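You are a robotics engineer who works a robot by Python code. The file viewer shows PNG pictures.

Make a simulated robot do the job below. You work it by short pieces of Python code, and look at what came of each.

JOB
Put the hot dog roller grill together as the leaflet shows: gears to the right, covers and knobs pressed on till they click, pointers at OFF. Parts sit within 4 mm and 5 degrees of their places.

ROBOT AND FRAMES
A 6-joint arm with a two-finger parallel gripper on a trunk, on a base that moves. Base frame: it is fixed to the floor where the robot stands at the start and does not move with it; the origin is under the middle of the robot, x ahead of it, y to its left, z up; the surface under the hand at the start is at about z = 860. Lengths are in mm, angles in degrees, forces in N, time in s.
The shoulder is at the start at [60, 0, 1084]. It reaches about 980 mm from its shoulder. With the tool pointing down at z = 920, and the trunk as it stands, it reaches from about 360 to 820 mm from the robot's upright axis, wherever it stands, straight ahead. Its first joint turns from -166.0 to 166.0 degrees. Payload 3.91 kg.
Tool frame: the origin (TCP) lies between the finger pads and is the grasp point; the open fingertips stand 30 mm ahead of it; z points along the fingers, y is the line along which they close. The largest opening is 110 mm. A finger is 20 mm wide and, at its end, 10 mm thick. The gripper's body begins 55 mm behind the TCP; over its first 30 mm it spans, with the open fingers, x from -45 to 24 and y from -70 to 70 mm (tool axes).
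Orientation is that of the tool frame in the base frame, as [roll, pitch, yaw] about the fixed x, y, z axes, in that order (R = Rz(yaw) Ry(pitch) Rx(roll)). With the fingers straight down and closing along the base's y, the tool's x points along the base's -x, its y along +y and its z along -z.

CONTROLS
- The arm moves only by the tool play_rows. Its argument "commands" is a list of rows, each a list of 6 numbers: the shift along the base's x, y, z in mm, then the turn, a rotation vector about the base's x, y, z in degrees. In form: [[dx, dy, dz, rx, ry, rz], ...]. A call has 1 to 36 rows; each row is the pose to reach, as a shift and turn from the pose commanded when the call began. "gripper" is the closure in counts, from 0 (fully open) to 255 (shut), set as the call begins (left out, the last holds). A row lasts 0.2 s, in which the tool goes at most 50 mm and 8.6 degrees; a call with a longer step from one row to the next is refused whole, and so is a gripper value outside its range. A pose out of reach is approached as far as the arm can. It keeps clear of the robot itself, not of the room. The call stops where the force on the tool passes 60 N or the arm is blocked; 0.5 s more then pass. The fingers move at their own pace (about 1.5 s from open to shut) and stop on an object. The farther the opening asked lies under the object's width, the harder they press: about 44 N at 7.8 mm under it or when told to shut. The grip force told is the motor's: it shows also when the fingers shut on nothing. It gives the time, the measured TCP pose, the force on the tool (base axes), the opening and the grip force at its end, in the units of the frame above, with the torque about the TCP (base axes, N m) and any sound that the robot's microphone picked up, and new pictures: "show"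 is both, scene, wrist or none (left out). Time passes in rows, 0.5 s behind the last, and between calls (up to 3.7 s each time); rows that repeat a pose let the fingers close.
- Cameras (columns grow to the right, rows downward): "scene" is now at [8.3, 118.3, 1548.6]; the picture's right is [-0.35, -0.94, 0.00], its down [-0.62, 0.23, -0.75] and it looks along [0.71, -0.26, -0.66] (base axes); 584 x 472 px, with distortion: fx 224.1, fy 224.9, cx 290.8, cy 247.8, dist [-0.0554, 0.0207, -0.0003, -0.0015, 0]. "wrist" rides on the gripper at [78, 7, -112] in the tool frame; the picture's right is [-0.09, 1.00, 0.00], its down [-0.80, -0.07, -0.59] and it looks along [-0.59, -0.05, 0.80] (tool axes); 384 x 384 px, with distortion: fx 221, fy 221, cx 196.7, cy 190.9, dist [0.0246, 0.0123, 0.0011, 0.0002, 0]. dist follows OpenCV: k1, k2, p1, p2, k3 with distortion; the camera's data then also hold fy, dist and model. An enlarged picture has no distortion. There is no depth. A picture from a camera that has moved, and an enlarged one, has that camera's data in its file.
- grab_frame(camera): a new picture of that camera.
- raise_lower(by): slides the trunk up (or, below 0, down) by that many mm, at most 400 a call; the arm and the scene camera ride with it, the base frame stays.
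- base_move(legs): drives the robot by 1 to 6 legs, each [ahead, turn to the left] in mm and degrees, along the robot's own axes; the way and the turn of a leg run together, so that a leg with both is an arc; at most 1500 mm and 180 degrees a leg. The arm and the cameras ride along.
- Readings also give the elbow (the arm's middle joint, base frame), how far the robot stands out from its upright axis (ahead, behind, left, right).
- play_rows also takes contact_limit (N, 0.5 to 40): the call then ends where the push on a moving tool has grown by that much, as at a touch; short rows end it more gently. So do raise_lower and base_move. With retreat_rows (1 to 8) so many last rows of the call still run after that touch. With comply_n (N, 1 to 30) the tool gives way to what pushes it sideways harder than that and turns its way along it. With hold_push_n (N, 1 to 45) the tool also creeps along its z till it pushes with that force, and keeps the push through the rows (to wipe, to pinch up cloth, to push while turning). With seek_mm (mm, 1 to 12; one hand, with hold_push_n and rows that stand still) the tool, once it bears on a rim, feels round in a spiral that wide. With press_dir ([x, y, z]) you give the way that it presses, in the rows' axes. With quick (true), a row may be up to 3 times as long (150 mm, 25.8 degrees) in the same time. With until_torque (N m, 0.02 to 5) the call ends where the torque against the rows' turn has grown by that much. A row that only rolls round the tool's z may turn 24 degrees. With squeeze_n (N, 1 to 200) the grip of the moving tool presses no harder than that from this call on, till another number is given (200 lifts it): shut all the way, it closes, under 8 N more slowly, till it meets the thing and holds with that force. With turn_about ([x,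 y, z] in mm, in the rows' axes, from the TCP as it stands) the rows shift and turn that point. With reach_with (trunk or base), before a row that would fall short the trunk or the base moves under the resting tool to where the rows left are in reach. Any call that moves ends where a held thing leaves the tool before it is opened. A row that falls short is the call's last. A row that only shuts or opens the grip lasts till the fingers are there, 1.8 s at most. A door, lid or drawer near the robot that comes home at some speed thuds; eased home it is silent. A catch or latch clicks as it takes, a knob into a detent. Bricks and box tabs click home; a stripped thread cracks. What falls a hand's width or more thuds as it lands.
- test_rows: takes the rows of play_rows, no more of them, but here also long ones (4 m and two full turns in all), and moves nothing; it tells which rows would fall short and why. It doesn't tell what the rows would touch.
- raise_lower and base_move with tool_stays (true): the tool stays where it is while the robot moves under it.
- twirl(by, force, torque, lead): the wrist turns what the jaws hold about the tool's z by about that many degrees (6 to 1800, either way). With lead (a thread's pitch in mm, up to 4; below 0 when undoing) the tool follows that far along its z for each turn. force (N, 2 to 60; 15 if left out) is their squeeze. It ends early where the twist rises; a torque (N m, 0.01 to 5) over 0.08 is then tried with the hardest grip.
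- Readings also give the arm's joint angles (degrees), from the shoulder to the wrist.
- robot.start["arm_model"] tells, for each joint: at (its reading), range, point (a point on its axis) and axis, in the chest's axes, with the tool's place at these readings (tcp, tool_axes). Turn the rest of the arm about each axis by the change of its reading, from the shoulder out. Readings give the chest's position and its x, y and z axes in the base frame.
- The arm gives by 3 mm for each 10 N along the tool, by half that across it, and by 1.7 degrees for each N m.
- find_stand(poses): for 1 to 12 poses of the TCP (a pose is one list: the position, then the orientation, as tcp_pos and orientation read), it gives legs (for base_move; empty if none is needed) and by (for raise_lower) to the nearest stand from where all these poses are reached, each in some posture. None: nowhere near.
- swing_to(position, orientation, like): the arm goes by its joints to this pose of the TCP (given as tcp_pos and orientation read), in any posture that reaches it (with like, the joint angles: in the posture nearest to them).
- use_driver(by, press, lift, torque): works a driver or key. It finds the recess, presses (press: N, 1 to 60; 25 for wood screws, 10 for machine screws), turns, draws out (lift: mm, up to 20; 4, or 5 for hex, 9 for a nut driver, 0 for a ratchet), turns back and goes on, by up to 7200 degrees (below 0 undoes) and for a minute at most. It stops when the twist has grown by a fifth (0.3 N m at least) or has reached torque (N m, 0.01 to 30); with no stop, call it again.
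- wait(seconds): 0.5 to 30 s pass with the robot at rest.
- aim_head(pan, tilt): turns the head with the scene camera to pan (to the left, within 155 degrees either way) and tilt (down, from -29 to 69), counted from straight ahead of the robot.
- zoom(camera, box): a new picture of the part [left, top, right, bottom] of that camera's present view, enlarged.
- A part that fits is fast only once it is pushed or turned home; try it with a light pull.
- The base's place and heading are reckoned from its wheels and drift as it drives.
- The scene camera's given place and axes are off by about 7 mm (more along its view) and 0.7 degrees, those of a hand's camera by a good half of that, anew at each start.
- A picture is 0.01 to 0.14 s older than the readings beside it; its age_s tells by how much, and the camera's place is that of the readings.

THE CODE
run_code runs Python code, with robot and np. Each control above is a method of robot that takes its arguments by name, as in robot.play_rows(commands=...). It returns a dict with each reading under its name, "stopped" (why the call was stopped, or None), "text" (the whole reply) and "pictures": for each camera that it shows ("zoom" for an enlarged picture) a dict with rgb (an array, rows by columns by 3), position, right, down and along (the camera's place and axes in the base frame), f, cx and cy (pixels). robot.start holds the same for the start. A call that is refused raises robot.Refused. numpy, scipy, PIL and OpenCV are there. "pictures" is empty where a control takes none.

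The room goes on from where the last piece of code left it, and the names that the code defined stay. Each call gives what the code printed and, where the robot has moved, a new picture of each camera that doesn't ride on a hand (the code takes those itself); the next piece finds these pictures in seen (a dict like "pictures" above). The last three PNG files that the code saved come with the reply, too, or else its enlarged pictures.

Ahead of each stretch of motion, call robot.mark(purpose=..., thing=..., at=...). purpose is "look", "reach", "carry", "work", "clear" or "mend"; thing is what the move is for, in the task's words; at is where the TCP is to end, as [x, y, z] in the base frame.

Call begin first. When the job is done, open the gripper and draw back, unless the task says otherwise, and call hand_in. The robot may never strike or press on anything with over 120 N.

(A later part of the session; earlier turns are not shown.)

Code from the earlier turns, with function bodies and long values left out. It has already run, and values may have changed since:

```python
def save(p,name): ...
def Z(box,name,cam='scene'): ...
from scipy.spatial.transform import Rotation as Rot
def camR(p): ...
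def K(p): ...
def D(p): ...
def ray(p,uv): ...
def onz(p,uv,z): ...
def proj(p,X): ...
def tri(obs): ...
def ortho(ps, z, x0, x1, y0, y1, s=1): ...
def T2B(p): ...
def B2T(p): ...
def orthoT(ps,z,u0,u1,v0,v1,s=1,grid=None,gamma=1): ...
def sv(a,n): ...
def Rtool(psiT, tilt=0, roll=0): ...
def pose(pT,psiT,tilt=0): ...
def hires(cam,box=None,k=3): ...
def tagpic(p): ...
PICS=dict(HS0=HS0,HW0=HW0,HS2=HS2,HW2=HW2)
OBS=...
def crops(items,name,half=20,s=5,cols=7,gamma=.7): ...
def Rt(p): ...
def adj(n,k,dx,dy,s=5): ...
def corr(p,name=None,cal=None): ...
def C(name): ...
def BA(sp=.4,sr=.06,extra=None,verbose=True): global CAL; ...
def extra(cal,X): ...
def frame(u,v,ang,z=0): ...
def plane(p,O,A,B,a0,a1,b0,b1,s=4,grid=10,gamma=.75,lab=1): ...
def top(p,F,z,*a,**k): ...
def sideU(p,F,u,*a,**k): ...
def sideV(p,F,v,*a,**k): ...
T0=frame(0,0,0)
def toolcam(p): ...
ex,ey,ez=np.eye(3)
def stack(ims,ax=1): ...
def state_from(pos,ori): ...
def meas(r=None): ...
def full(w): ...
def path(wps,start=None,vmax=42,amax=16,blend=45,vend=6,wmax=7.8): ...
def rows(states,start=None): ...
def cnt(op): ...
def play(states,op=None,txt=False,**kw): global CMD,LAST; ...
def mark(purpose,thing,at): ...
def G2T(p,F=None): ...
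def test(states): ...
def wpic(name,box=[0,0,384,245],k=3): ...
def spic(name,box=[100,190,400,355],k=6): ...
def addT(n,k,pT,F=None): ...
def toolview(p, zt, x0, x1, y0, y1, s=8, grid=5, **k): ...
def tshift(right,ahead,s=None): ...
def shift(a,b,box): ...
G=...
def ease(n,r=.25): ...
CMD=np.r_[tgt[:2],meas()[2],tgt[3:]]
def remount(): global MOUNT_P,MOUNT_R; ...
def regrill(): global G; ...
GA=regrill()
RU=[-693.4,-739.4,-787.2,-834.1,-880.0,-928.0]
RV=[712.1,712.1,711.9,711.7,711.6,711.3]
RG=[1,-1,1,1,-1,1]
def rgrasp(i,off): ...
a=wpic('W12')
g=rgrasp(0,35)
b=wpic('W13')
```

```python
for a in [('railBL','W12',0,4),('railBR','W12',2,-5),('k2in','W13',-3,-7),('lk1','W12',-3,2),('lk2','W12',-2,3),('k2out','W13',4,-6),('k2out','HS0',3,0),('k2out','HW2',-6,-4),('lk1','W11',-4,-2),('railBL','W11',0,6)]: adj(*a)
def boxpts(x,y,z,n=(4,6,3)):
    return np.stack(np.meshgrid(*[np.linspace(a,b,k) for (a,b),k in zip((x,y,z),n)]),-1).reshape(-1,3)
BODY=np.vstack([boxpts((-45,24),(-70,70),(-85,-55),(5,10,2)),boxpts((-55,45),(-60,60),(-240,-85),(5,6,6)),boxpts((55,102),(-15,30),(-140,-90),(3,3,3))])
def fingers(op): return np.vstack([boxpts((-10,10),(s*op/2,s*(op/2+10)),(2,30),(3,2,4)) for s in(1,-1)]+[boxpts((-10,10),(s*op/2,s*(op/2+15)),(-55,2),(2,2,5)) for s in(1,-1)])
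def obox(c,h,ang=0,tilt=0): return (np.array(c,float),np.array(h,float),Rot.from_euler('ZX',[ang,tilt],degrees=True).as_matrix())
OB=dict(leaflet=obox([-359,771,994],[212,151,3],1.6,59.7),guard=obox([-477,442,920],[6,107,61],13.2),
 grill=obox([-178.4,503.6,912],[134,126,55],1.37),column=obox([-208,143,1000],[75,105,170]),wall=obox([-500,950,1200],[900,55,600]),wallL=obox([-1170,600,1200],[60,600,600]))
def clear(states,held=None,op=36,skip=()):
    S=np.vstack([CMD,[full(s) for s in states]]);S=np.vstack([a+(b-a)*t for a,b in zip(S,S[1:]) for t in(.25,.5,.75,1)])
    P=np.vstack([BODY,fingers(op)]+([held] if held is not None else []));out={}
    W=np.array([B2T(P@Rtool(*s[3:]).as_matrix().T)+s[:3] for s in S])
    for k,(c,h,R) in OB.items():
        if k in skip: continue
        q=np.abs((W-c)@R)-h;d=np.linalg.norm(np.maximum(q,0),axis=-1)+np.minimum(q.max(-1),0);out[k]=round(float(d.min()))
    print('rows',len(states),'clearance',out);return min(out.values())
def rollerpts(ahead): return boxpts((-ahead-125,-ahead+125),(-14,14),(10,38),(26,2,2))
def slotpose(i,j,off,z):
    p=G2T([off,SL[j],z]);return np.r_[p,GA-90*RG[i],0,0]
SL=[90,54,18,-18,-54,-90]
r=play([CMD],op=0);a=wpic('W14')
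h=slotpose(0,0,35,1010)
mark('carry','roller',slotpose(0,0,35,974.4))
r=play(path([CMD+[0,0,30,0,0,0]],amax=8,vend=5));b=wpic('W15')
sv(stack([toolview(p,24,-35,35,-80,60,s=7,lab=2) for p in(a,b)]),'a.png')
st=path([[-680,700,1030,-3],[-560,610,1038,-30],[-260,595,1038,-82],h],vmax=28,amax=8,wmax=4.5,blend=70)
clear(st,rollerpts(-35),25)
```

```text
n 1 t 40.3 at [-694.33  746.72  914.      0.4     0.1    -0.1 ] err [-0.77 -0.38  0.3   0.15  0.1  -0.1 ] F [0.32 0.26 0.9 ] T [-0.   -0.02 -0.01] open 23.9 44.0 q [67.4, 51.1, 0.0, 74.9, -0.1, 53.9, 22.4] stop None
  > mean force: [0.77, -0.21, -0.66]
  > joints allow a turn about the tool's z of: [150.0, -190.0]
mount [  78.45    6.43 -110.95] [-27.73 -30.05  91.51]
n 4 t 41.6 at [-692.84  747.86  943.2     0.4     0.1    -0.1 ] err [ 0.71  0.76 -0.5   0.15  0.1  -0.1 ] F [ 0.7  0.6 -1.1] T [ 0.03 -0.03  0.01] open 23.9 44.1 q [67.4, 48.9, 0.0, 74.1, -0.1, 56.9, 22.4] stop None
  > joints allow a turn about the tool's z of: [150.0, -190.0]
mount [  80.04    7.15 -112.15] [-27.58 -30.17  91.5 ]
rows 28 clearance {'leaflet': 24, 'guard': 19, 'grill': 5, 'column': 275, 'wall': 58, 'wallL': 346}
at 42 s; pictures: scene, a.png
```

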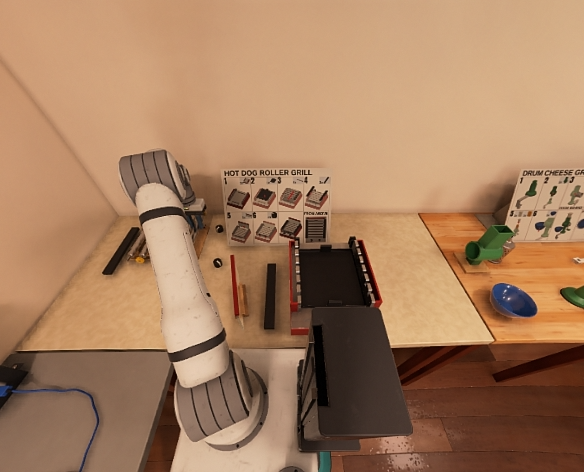

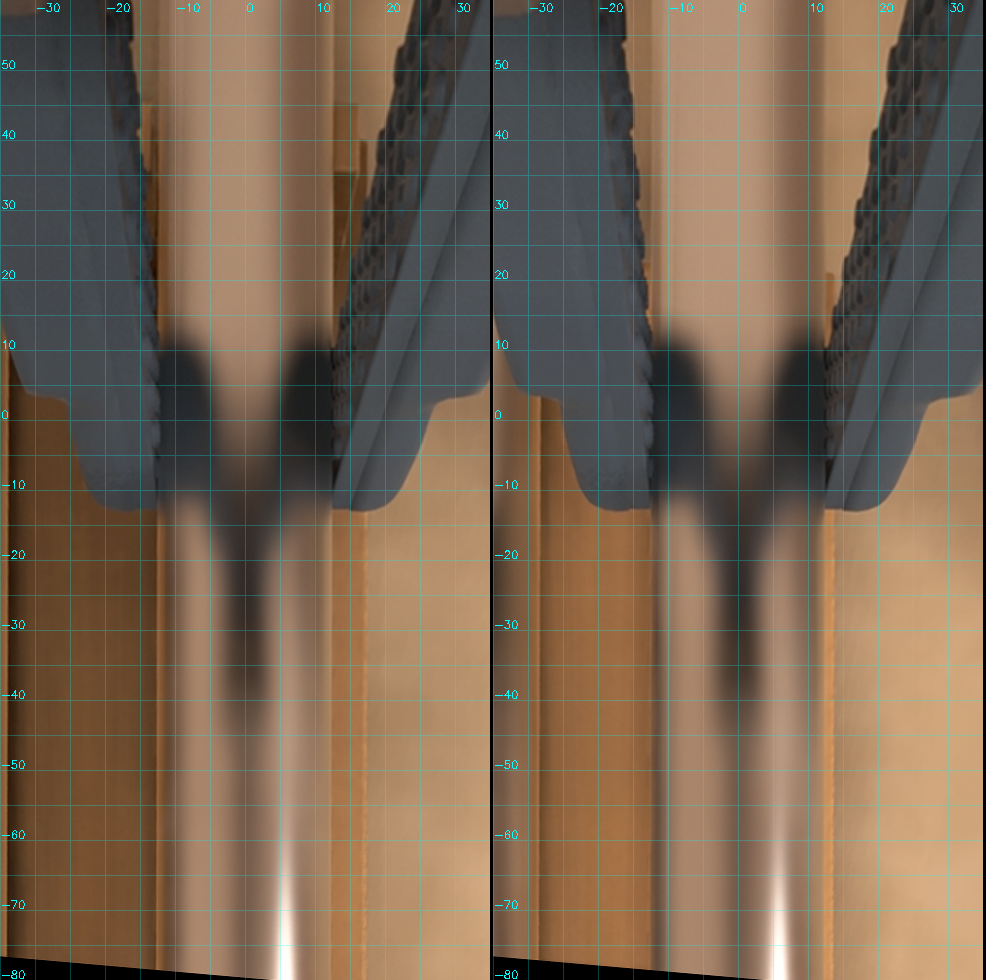

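```python
h=slotpose(0,0,35,1012)
st=path([[-680,685,1030,-3],[-560,605,1040,-30],[h[0]-40,h[1]-1,1036,-87],h],vmax=28,amax=8,wmax=4.5,blend=[70,70,40])
if clear(st,rollerpts(-35),25)>4: r=play(st)
b=wpic('W16');spic('S16',[270,200,400,300])
sv(stack([b['rgb'],PICS['S16']['rgb']],0),'a.png')
def ends(k,z,v): return stack([top(C(k),G,z,-140,-80,v-25,v+25,s=9,grid=5,lab=2),top(C(k),G,z,80,140,v-25,v+25,s=9,grid=5,lab=2)])
sv(ends('S16',988,90),'b.png')
```

```text
rows 28 clearance {'leaflet': 32, 'guard': 19, 'grill': 7, 'column': 274, 'wall': 59, 'wallL': 346}
n 28 t 47.7 at [-145.19  593.11 1012.    -88.3    -0.      0.1 ] err [ 0.37 -1.32  0.    0.33 -0.    0.1 ] F [ 0.44 -0.08 -1.4 ] T [ 0.   -0.03  0.01] open 23.9 44.1 q [123.2, 28.6, 0.0, 99.6, 0.1, 51.6, 55.3] stop None
  > joints allow a turn about the tool's z of: [110.0, -220.0]
mount [  79.14    6.33 -112.79] [-27.5  -30.05  91.63]
at 48 s; pictures: scene, a.png, b.png
```

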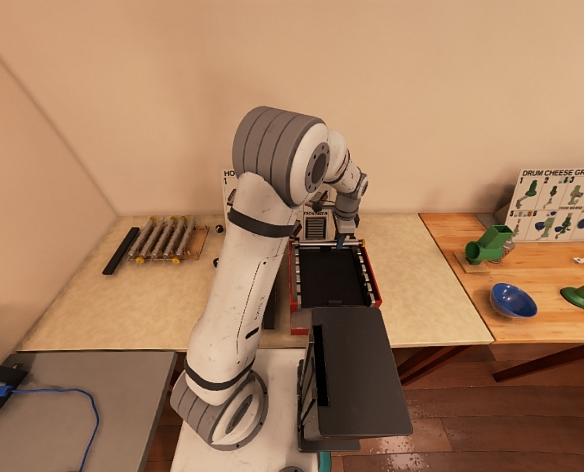

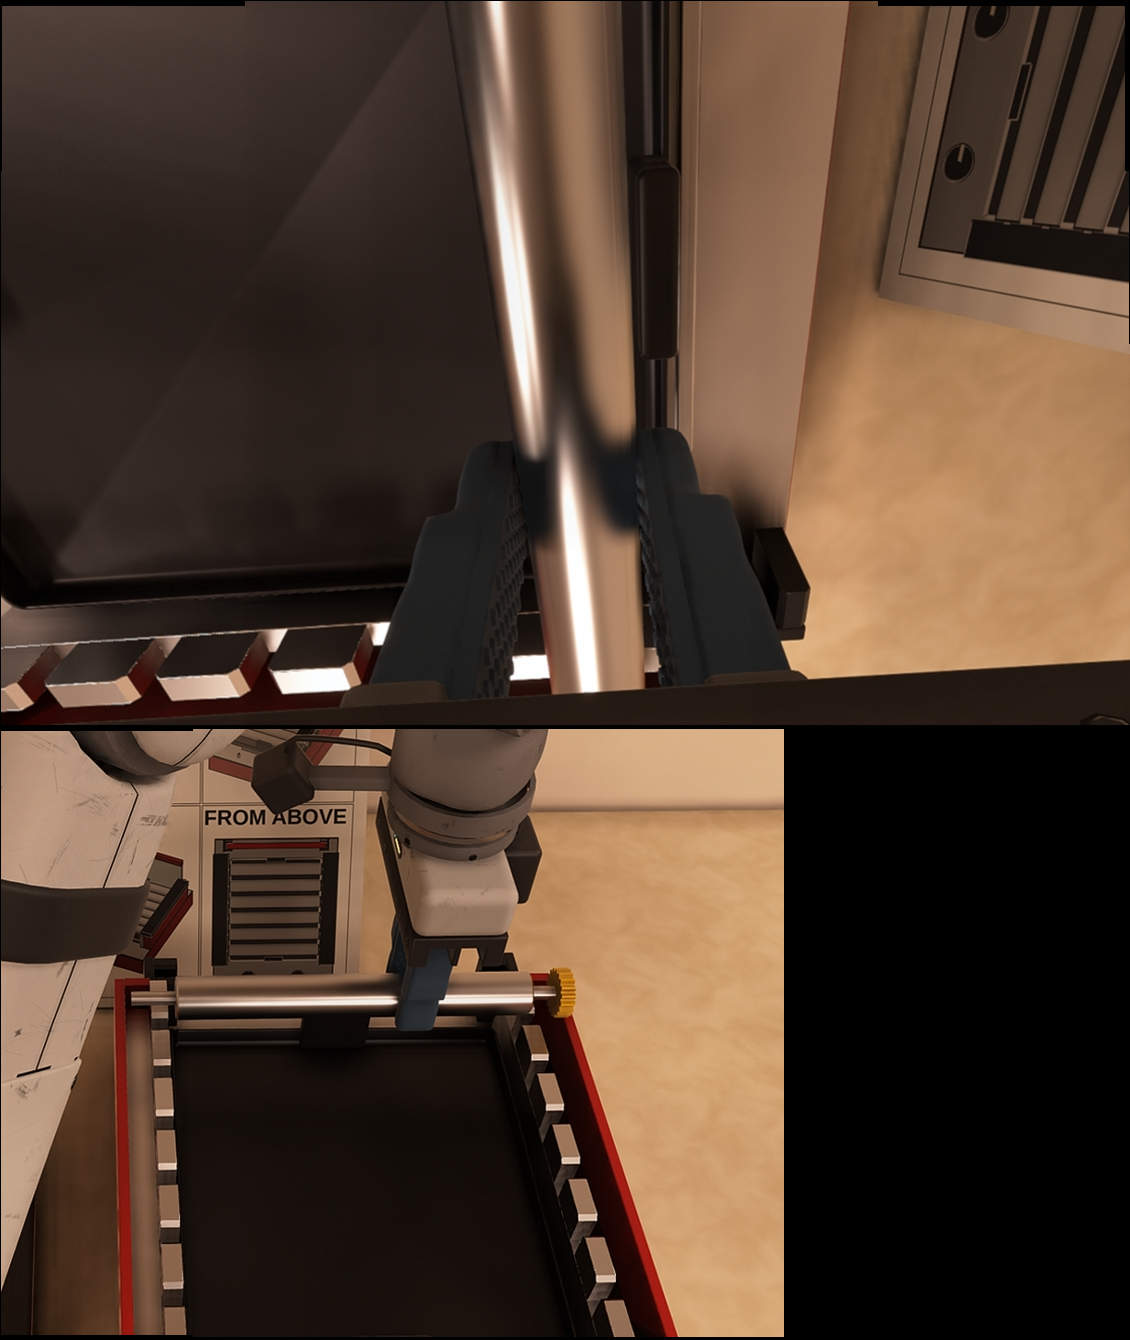

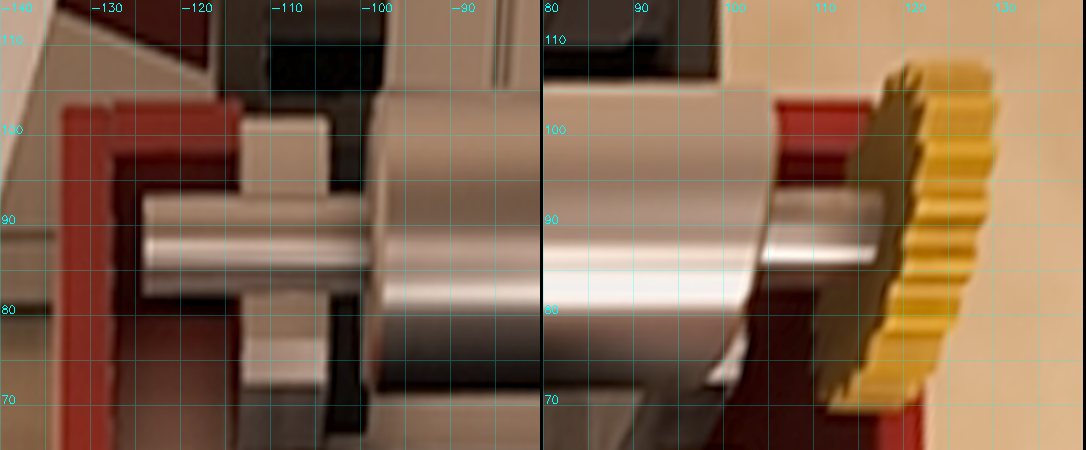

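```python
sv(stack([toolview(PICS['W16'],1012-966.4,-50,165,45,85,s=7,lab=2),plane(toolcam(PICS['W16']),-ex*68,-ey,-ez,-50,165,-80,-30,s=7,grid=5,lab=2)],0),'a.png')
```

```text
at 48 s; pictures: a.png
```

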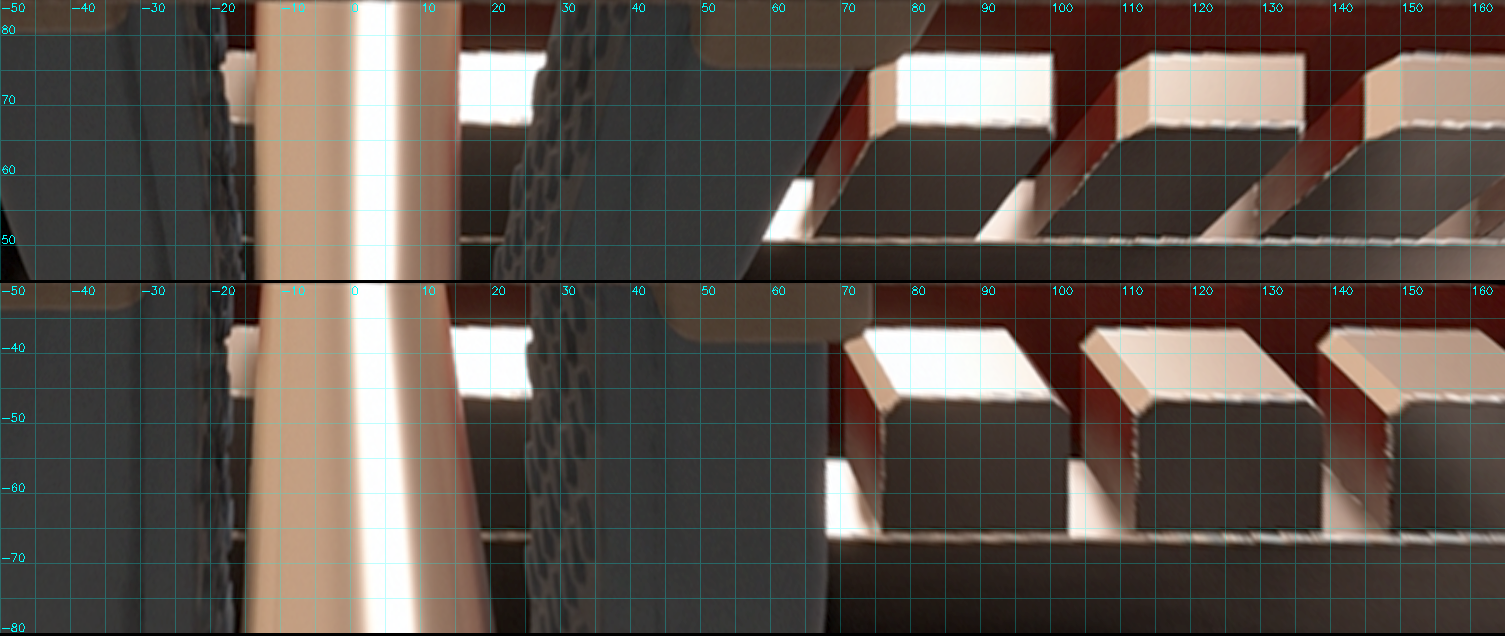

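```python
def down(tgt,z1,z2,lim=5,step=4.8,**kw):
    # shift to tgt's x,y,angles by height z1, then straight down to z2, ending at a touch
    global CMD
    a=np.array(tgt,float);a[2]=z1;b=a.copy();b[2]=z2
    n1=max(1,int(np.ceil(np.linalg.norm((a-CMD)[:3])/step)));n2=max(1,int(np.ceil((z1-z2)/step)))
    st=[CMD+(a-CMD)*t for t in np.linspace(0,1,n1+1)[1:]]+[a+(b-a)*t for t in np.linspace(0,1,n2+1)[1:]]
    r=play(st,contact_limit=lim,**kw)
    if r['stopped']: z=CMD[2];CMD=b.copy();CMD[2]=z
    return r
CORR=np.array([-0.7,1.1,0,-0.25,0,0])
r=down(CMD+CORR,1003,974)
b=wpic('W17');spic('S17',[270,200,400,300])
sv(stack([b['rgb'],ends('S17',949.8,90)],0),'a.png')
```

```text
n 9 t 49.8 at [-146.57  594.77  975.2   -88.6     0.1     0.1 ] err [-0.31 -0.76  1.2   0.28  0.1   0.1 ] F [ 0.26 -0.82  0.1 ] T [-0.01 -0.15  0.2 ] open 23.9 44.4 q [123.1, 31.8, 0.0, 100.9, 0.1, 47.2, 55.7] stop None
  > joints allow a turn about the tool's z of: [110.0, -220.0]
mount [  77.63    7.78 -111.42] [-27.44 -30.06  91.62]
at 50 s; pictures: scene, a.png
```

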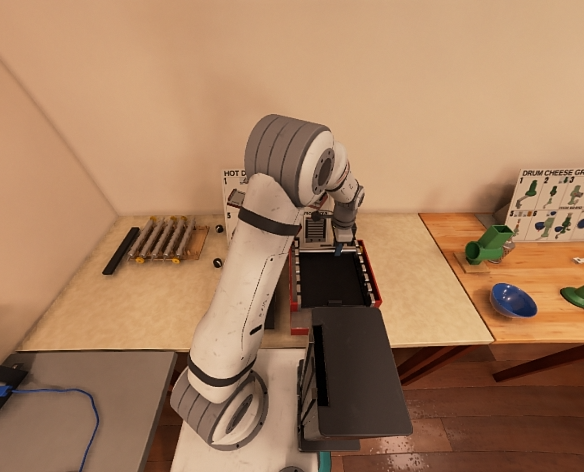

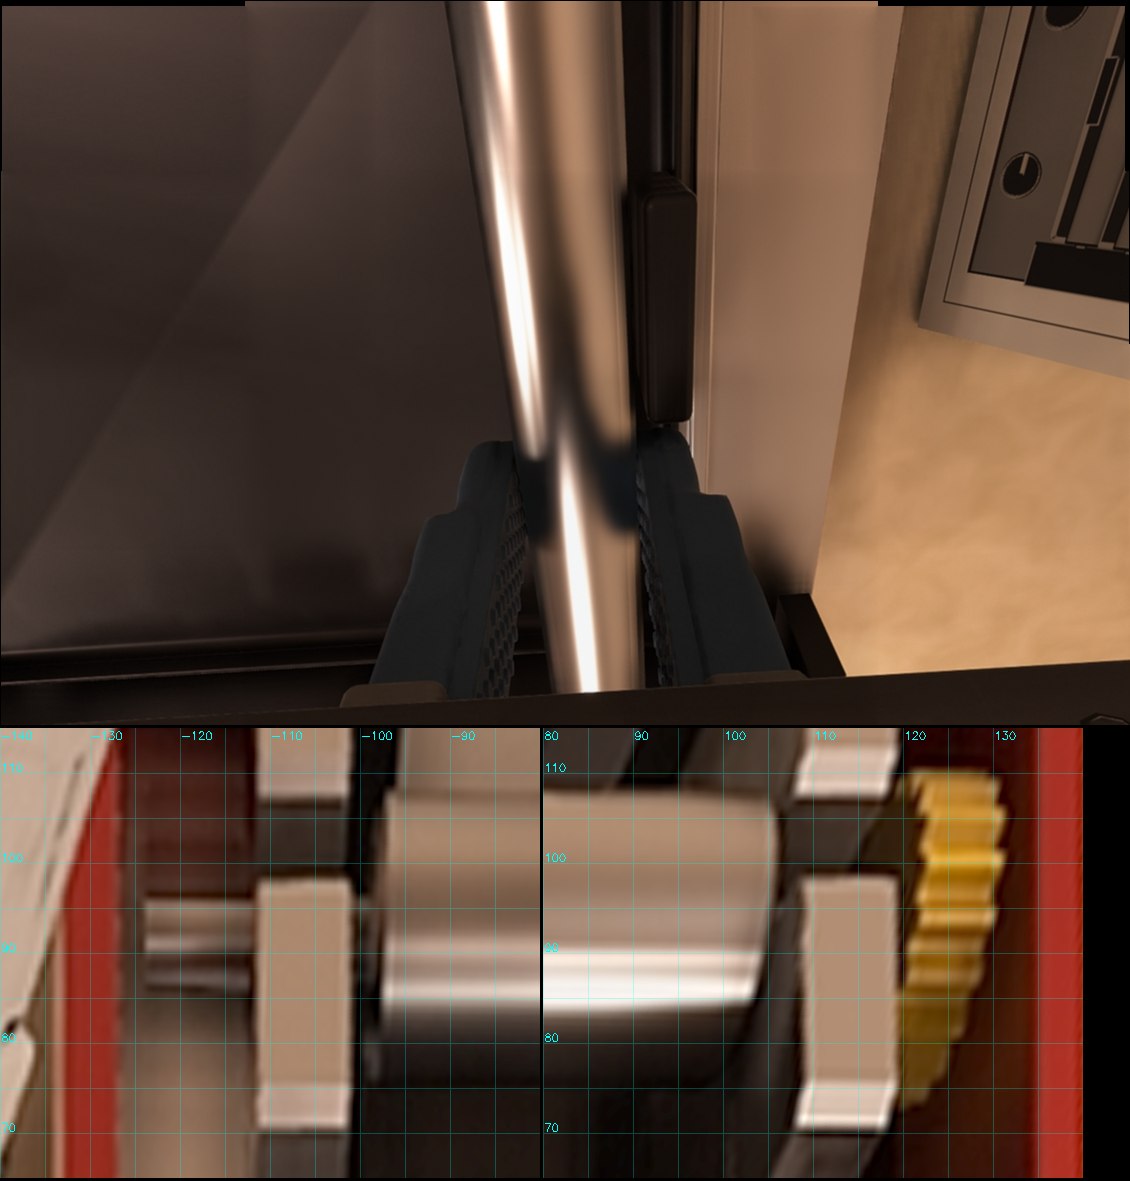

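```python
def fetch(i,off):
    g=rgrasp(i,off);mark('reach','roller',g)
    mid=[-540,min(650,CMD[1]+90),1045,CMD[3]*.25]
    st=path([[CMD[0],CMD[1],1042,CMD[3]],mid,[g[0],g[1],1005,g[3]],g],blend=[40,100,55])
    assert clear(st,None,36,skip=('grill',))>12
    return st
mark('clear','roller',CMD+[0,0,60,0,0,0])
r=play([CMD],op=36)
r=play(fetch(1,10))
b=wpic('W18');spic('S18',[270,200,400,300])
sv(stack([toolview(b,24,-60,40,-75,60,s=6,lab=2),PICS['S18']['rgb']]),'a.png');sv(ends('S18',949.8,90),'b.png')
```

```text
n 1 t 50.5 at [-146.81  593.95  975.2   -88.7     0.1     0.1 ] err [-0.55 -1.58  1.2   0.18  0.1   0.1 ] F [-0.34  0.38  0.5 ] T [ 0.01  0.01 -0.02] open 35.7 0.0 q [123.0, 31.9, 0.0, 101.1, 0.1, 47.0, 55.8] stop None
  > mean force: [-0.48, -0.06, 0.71]
  > joints allow a turn about the tool's z of: [110.0, -220.0]
rows 21 clearance {'leaflet': 80, 'guard': 83, 'column': 277, 'wall': 138, 'wallL': 300}
n 21 t 55.2 at [-741.05  702.16  914.5     0.3    -0.1    -0.  ] err [-1.69  0.06  0.8   0.05 -0.1  -0.  ] F [-1.3  0.1 -0.1] T [-0.01 -0.02 -0.01] open 35.7 0.0 q [62.0, 48.6, 0.0, 80.2, 0.0, 51.3, 28.0] stop None
  > joints allow a turn about the tool's z of: [140.0, -200.0]
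mount [  78.48    6.47 -109.16] [-27.56 -30.22  91.51]
at 55 s; pictures: scene, a.png, b.png
```

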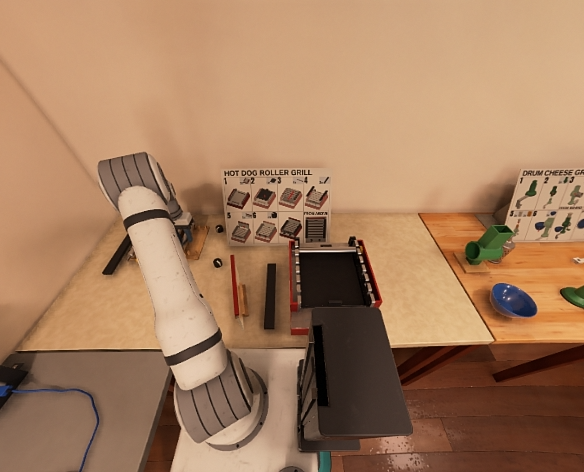

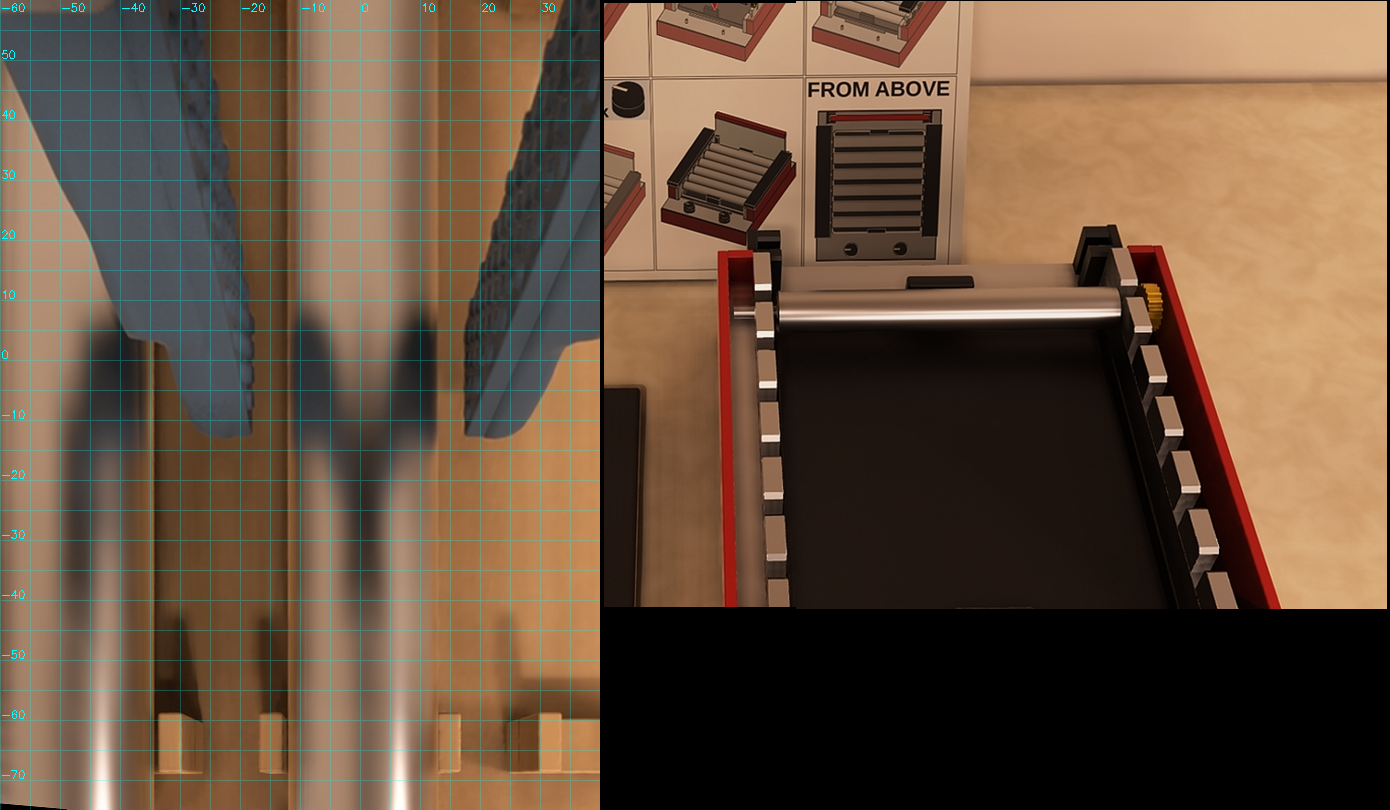

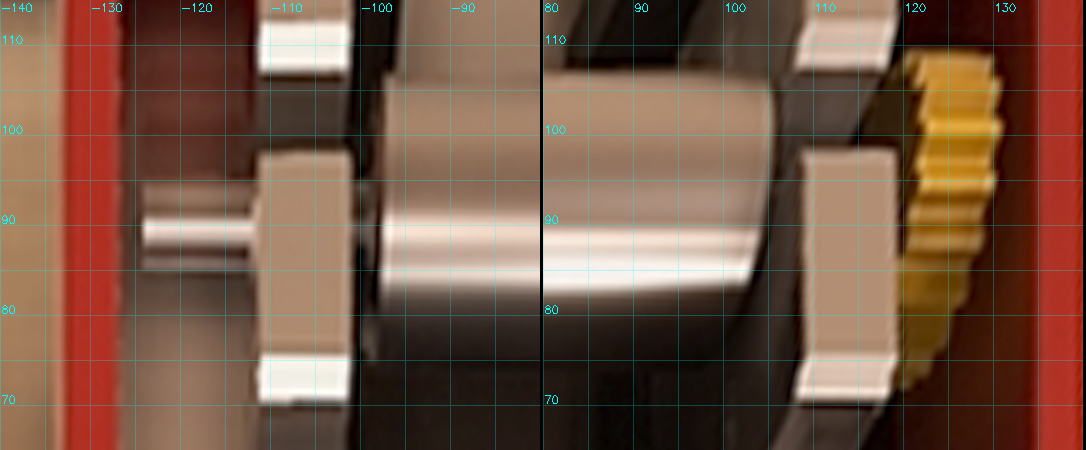

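```python
CORR=np.array([-1.0,0.3,0,0,0,0])
def carry(i,j,off,corr,vmax=33,wmax=5):
    r=play([CMD],op=0);assert 22<r['opening']<26
    h=slotpose(i,j,off,1012)+corr
    mark('carry','roller',[h[0],h[1],975])
    s=-RG[i];v=min(600,h[1]+50)
    st=path([CMD+[0,0,55,0,0,0],[CMD[0]+25,CMD[1]-50,1028,s*4],[max(-560,CMD[0]+130),v,1040,s*(30+max(0,-700-CMD[0])*.08)],[h[0]-40,h[1]+(v-h[1])*.1,1036,h[3]-s*2],h],vmax=vmax,amax=9,wmax=wmax,blend=[25,60,70,40])
    assert clear(st,rollerpts(-off*RG[i]),25)>4
    r=play(st);assert not r['stopped']
def hoverpics(n,i,j,off):
    b=wpic('W%d'%n);spic('S%d'%n,[270,200,400,310])
    d=103-off*RG[i]
    sv(stack([b['rgb'],ends('S%d'%n,988,SL[j])],0),'a.png')
carry(1,1,10,CORR);hoverpics(19,1,1,10)
sv(toolview(PICS['W19'],1012-949.8,-70,70,-80,100,s=6,lab=2),'b.png')
```

```text
n 1 t 55.9 at [-741.29  702.35  914.      0.3    -0.1    -0.  ] err [-1.93  0.24  0.3   0.05 -0.1  -0.  ] F [-0.42 -0.56 -0.3 ] T [-0.03 -0.04  0.01] open 24.0 44.2 q [62.0, 48.5, 0.0, 80.1, 0.0, 51.4, 28.0] stop None
  > mean force: [-0.04, -0.06, 0.29]
  > joints allow a turn about the tool's z of: [140.0, -200.0]
rows 26 clearance {'leaflet': 55, 'guard': 19, 'grill': 7, 'column': 239, 'wall': 58, 'wallL': 300}
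n 26 t 61.6 at [-171.15  557.83 1010.8    91.5    -0.     -0.1 ] err [-0.46 -0.32 -1.2   0.13 -0.   -0.1 ] F [ 0.1  0.3 -1.8] T [-0.03 -0.02  0.  ] open 24.0 44.4 q [123.0, 23.7, 0.0, 108.2, 0.0, 48.1, -124.2] stop None
  > joints allow a turn about the tool's z of: [290.0, -40.0]
mount [  78.59    6.86 -112.61] [-27.58 -30.11  91.55]
at 62 s; pictures: scene, a.png, b.png
```

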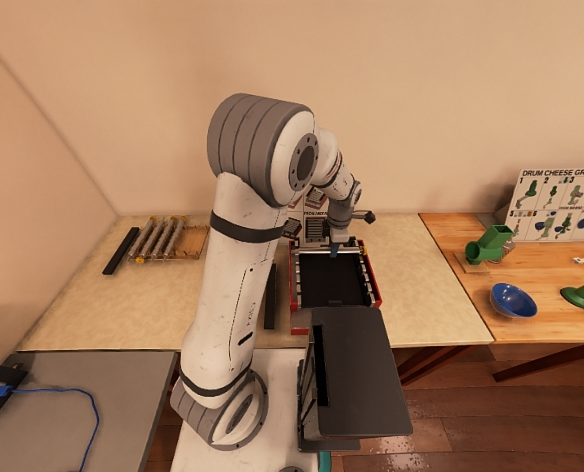

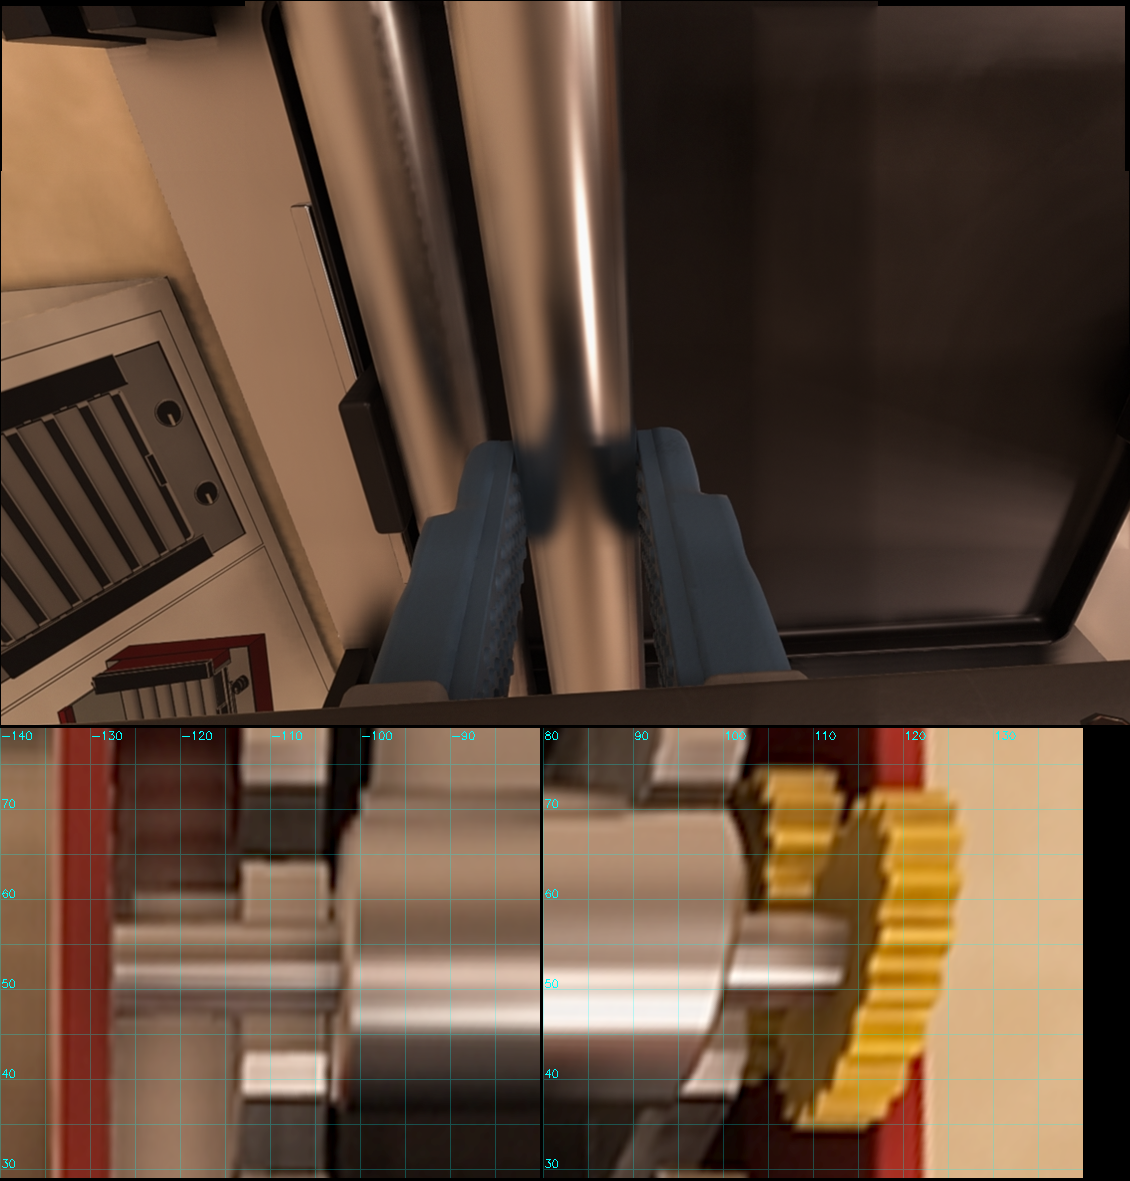

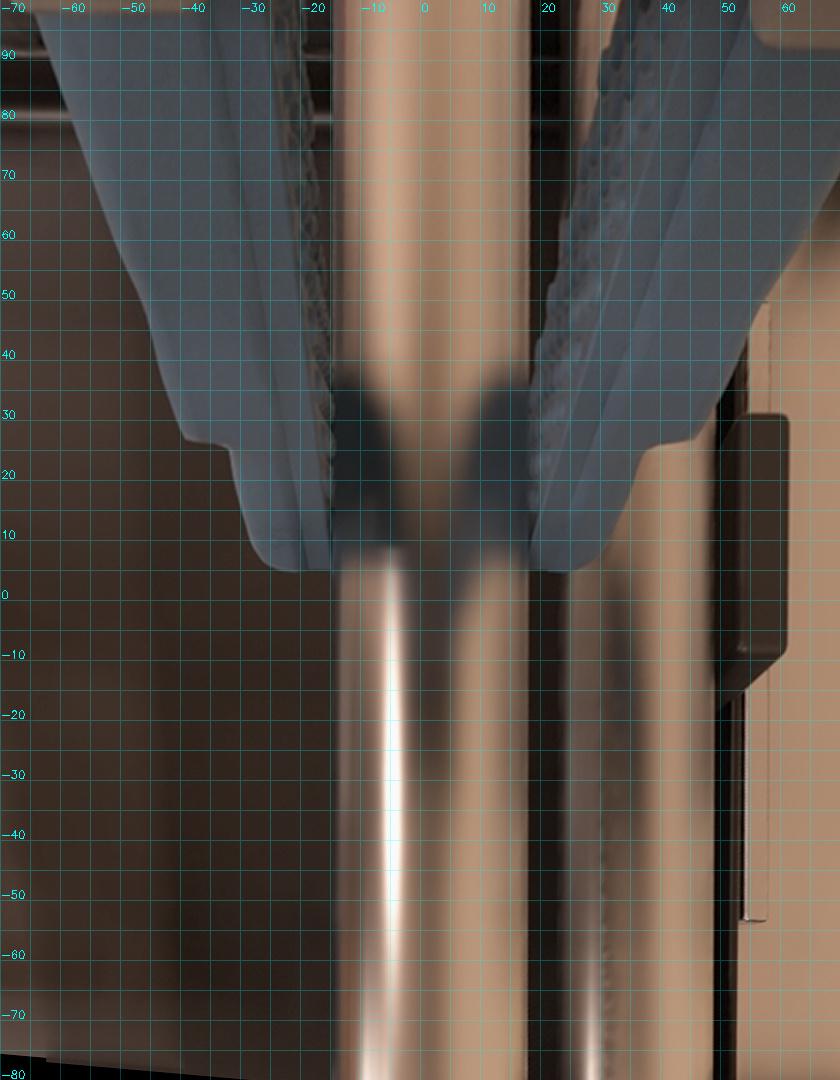

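```python
r=down(CMD+[2.6,-0.2,0,-0.1,0,0],1005,974.5)
spic('S20',[270,200,400,310]);b=wpic('W20')
sv(stack([b['rgb'],ends('S20',949.8,54)],0),'a.png')
```

```text
n 9 t 64.2 at [-168.06  557.12  975.     91.4    -0.      0.  ] err [ 0.04 -0.83  0.5   0.13 -0.    0.  ] F [ 0.14 -0.48  0.1 ] T [ 0.02 -0.24 -0.04] open 24.0 43.9 q [123.2, 27.0, 0.0, 109.5, 0.0, 43.4, -124.4] stop stopped in row 9: the force on the tool changed by as much as was asked; the commanded pose now lies on the row's line, as far along as the tool got
  > joints allow a turn about the tool's z of: [290.0, -40.0]
  > stopped in row 9: the force on the tool changed by as much as was asked; the commanded pose now lies on the row's line, as far along as the tool got
mount [  77.77    6.52 -112.5 ] [-27.48 -30.21  91.47]
at 64 s; pictures: scene, a.png
```

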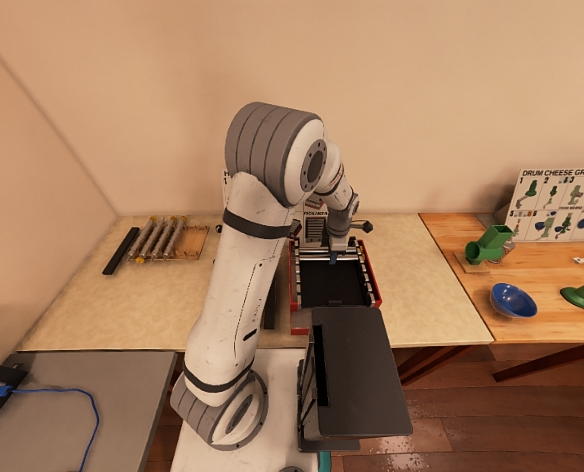

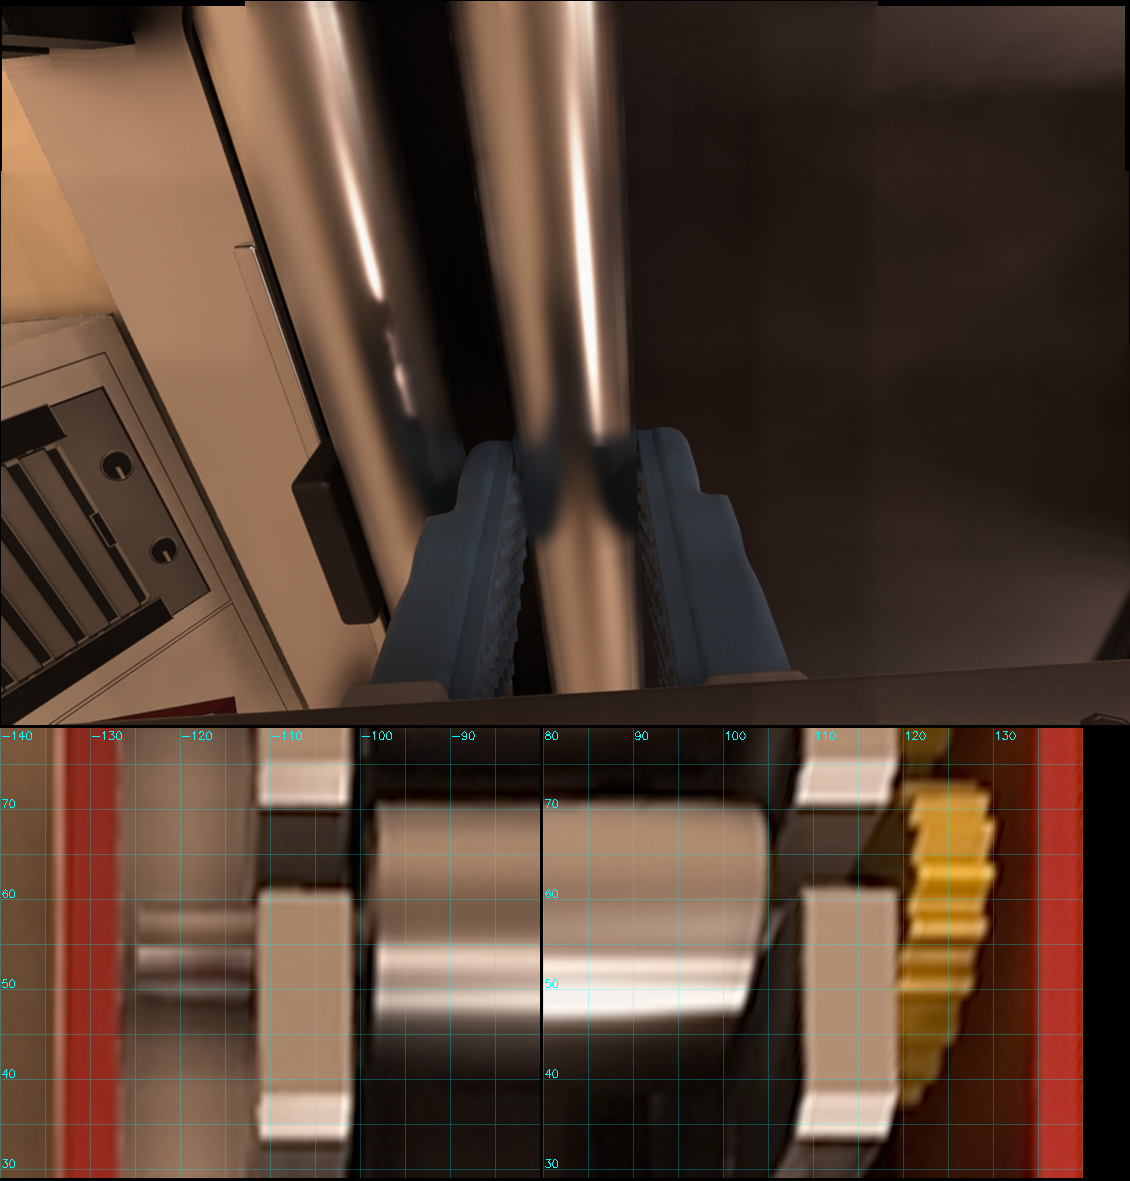

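```python
RV=[v+1.3 for v in RV];CORR=np.array([0.3,0.2,0,-0.05,0,0])
def letgo():
    mark('clear','roller',CMD+[0,0,60,0,0,0]);play([CMD+[0,-1.0,0.5,0,0,0]],op=30)
def atroller(n):
    b=wpic('W%d'%n);spic('S%d'%n,[270,210,400,320])
    sv(stack([toolview(b,24,-60,40,-75,60,s=6,lab=2),PICS['S%d'%n]['rgb']]),'a.png')
letgo();r=play(fetch(2,10));atroller(21)
```

```text
n 1 t 65.2 at [-169.2   556.61  976.4    91.4    -0.      0.  ] err [-1.1  -0.34  0.9   0.13 -0.    0.  ] F [ 0.76  0.18 -0.6 ] T [0.03 0.02 0.01] open 30.1 0.1 q [123.3, 26.8, 0.0, 109.8, 0.0, 43.3, -124.5] stop None
  > joints allow a turn about the tool's z of: [290.0, -40.0]
rows 22 clearance {'leaflet': 66, 'guard': 67, 'column': 238, 'wall': 117, 'wallL': 253}
n 22 t 70.0 at [-786.38  722.43  914.4     0.5    -0.2    -0.1 ] err [ 0.86 -0.77  0.7   0.25 -0.2  -0.1 ] F [0.26 0.18 0.1 ] T [ 0.01  0.   -0.01] open 30.1 0.1 q [59.4, 54.2, 0.0, 68.6, 0.0, 57.5, 30.4] stop None
  > joints allow a turn about the tool's z of: [140.0, -200.0]
mount [  79.14    6.91 -111.54] [-27.55 -30.13  91.66]
at 70 s; pictures: scene, a.png
```

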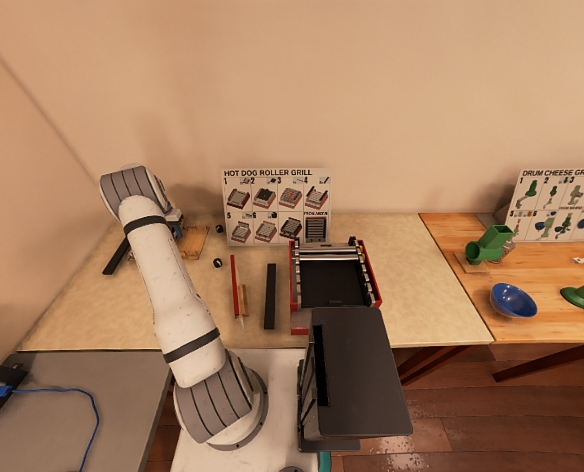

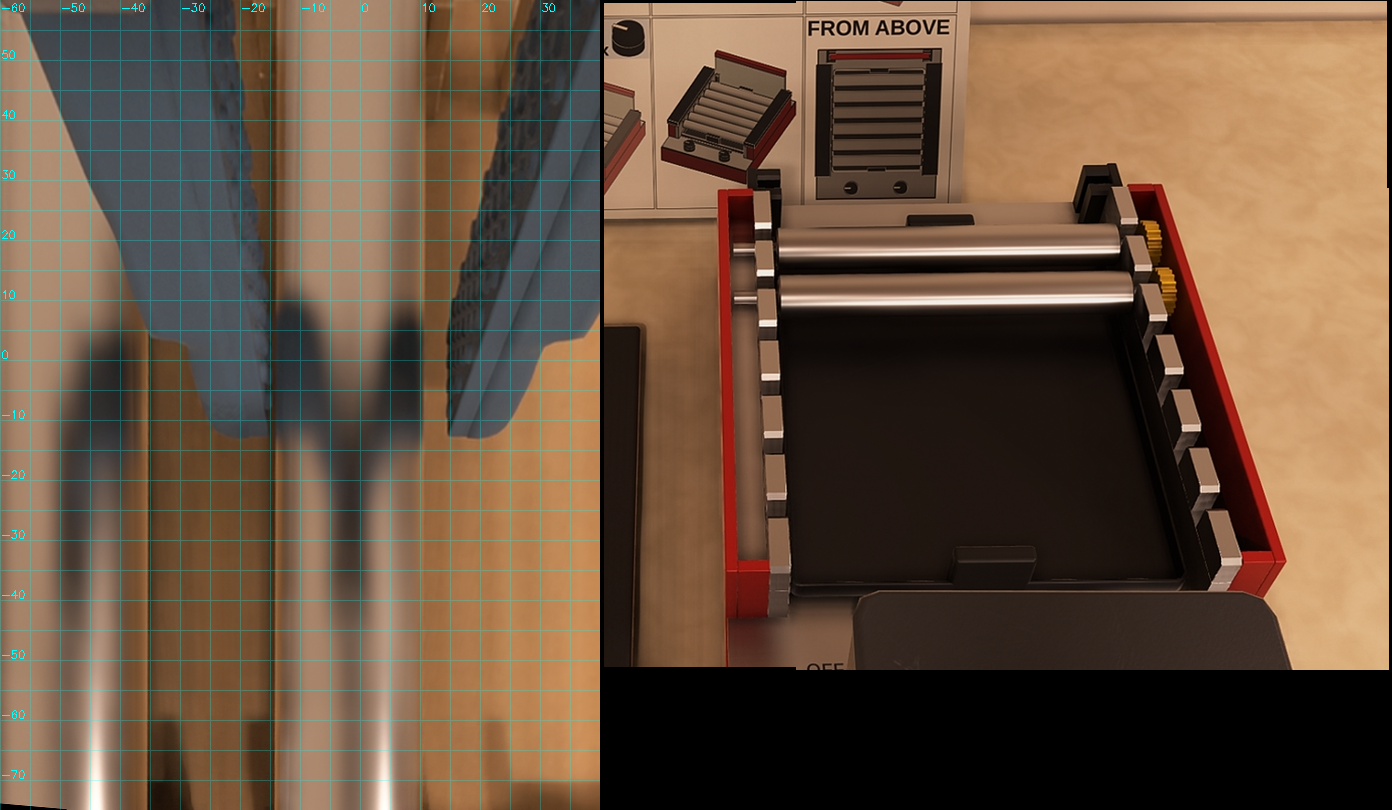

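```python
def carry(i,j,off,corr,dx=0,vmax=33,wmax=5):
    t=CMD+tshift(dx,0)
    r=play([t,t] if dx else [t],op=0);assert 22<r['opening']<26
    h=slotpose(i,j,off,1012)+corr
    mark('carry','roller',[h[0],h[1],975])
    s=-RG[i];v=min(600,h[1]+70)
    st=path([CMD+[0,0,55,0,0,0],[CMD[0]+30,CMD[1]-45,1028,s*5],[max(-570,CMD[0]+130),v,1040,s*(30+max(0,-700-CMD[0])*.08)],[h[0]-40,h[1]+(v-h[1])*.1,1036,h[3]-s*2],h],vmax=vmax,amax=9,wmax=wmax,blend=[25,60,70,40])
    assert clear(st,rollerpts(-off*RG[i]),25)>4
    r=play(st);assert not r['stopped']
def hoverpics(n,j):
    b=wpic('W%d'%n);spic('S%d'%n,[270,215,400,320])
    sv(stack([ends('S%d'%n,988,SL[j]),toolview(b,1012-949.8,-75,75,-70,-20,s=7,lab=2)],0),'a.png')
carry(2,2,10,CORR,dx=-1.5);hoverpics(22,2)
```

```text
n 2 t 70.6 at [-787.14  721.75  914.5     0.4    -0.4    -0.2 ] err [ 1.6  -1.44  0.8   0.15 -0.4  -0.2 ] F [0.8 0.4 1.2] T [-0.03 -0.07 -0.01] open 24.1 43.6 q [59.3, 54.3, 0.0, 68.3, 0.0, 57.8, 30.5] stop None
  > joints allow a turn about the tool's z of: [140.0, -200.0]
rows 27 clearance {'leaflet': 36, 'guard': 19, 'grill': 7, 'column': 204, 'wall': 57, 'wallL': 251}
n 27 t 76.3 at [-167.48  520.   1013.3   -88.4    -0.2     0.  ] err [ 1.06 -2.06  1.3   0.28 -0.2   0.  ] F [-1.04  0.28 -1.5 ] T [-0.01 -0.01  0.03] open 23.8 44.2 q [125.8, 20.3, 0.0, 113.5, 0.2, 46.2, 52.6] stop None
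  > joints allow a turn about the tool's z of: [120.0, -220.0]
mount [  78.12    7.29 -110.13] [-27.71 -30.1   91.46]
at 76 s; pictures: scene, a.png
```

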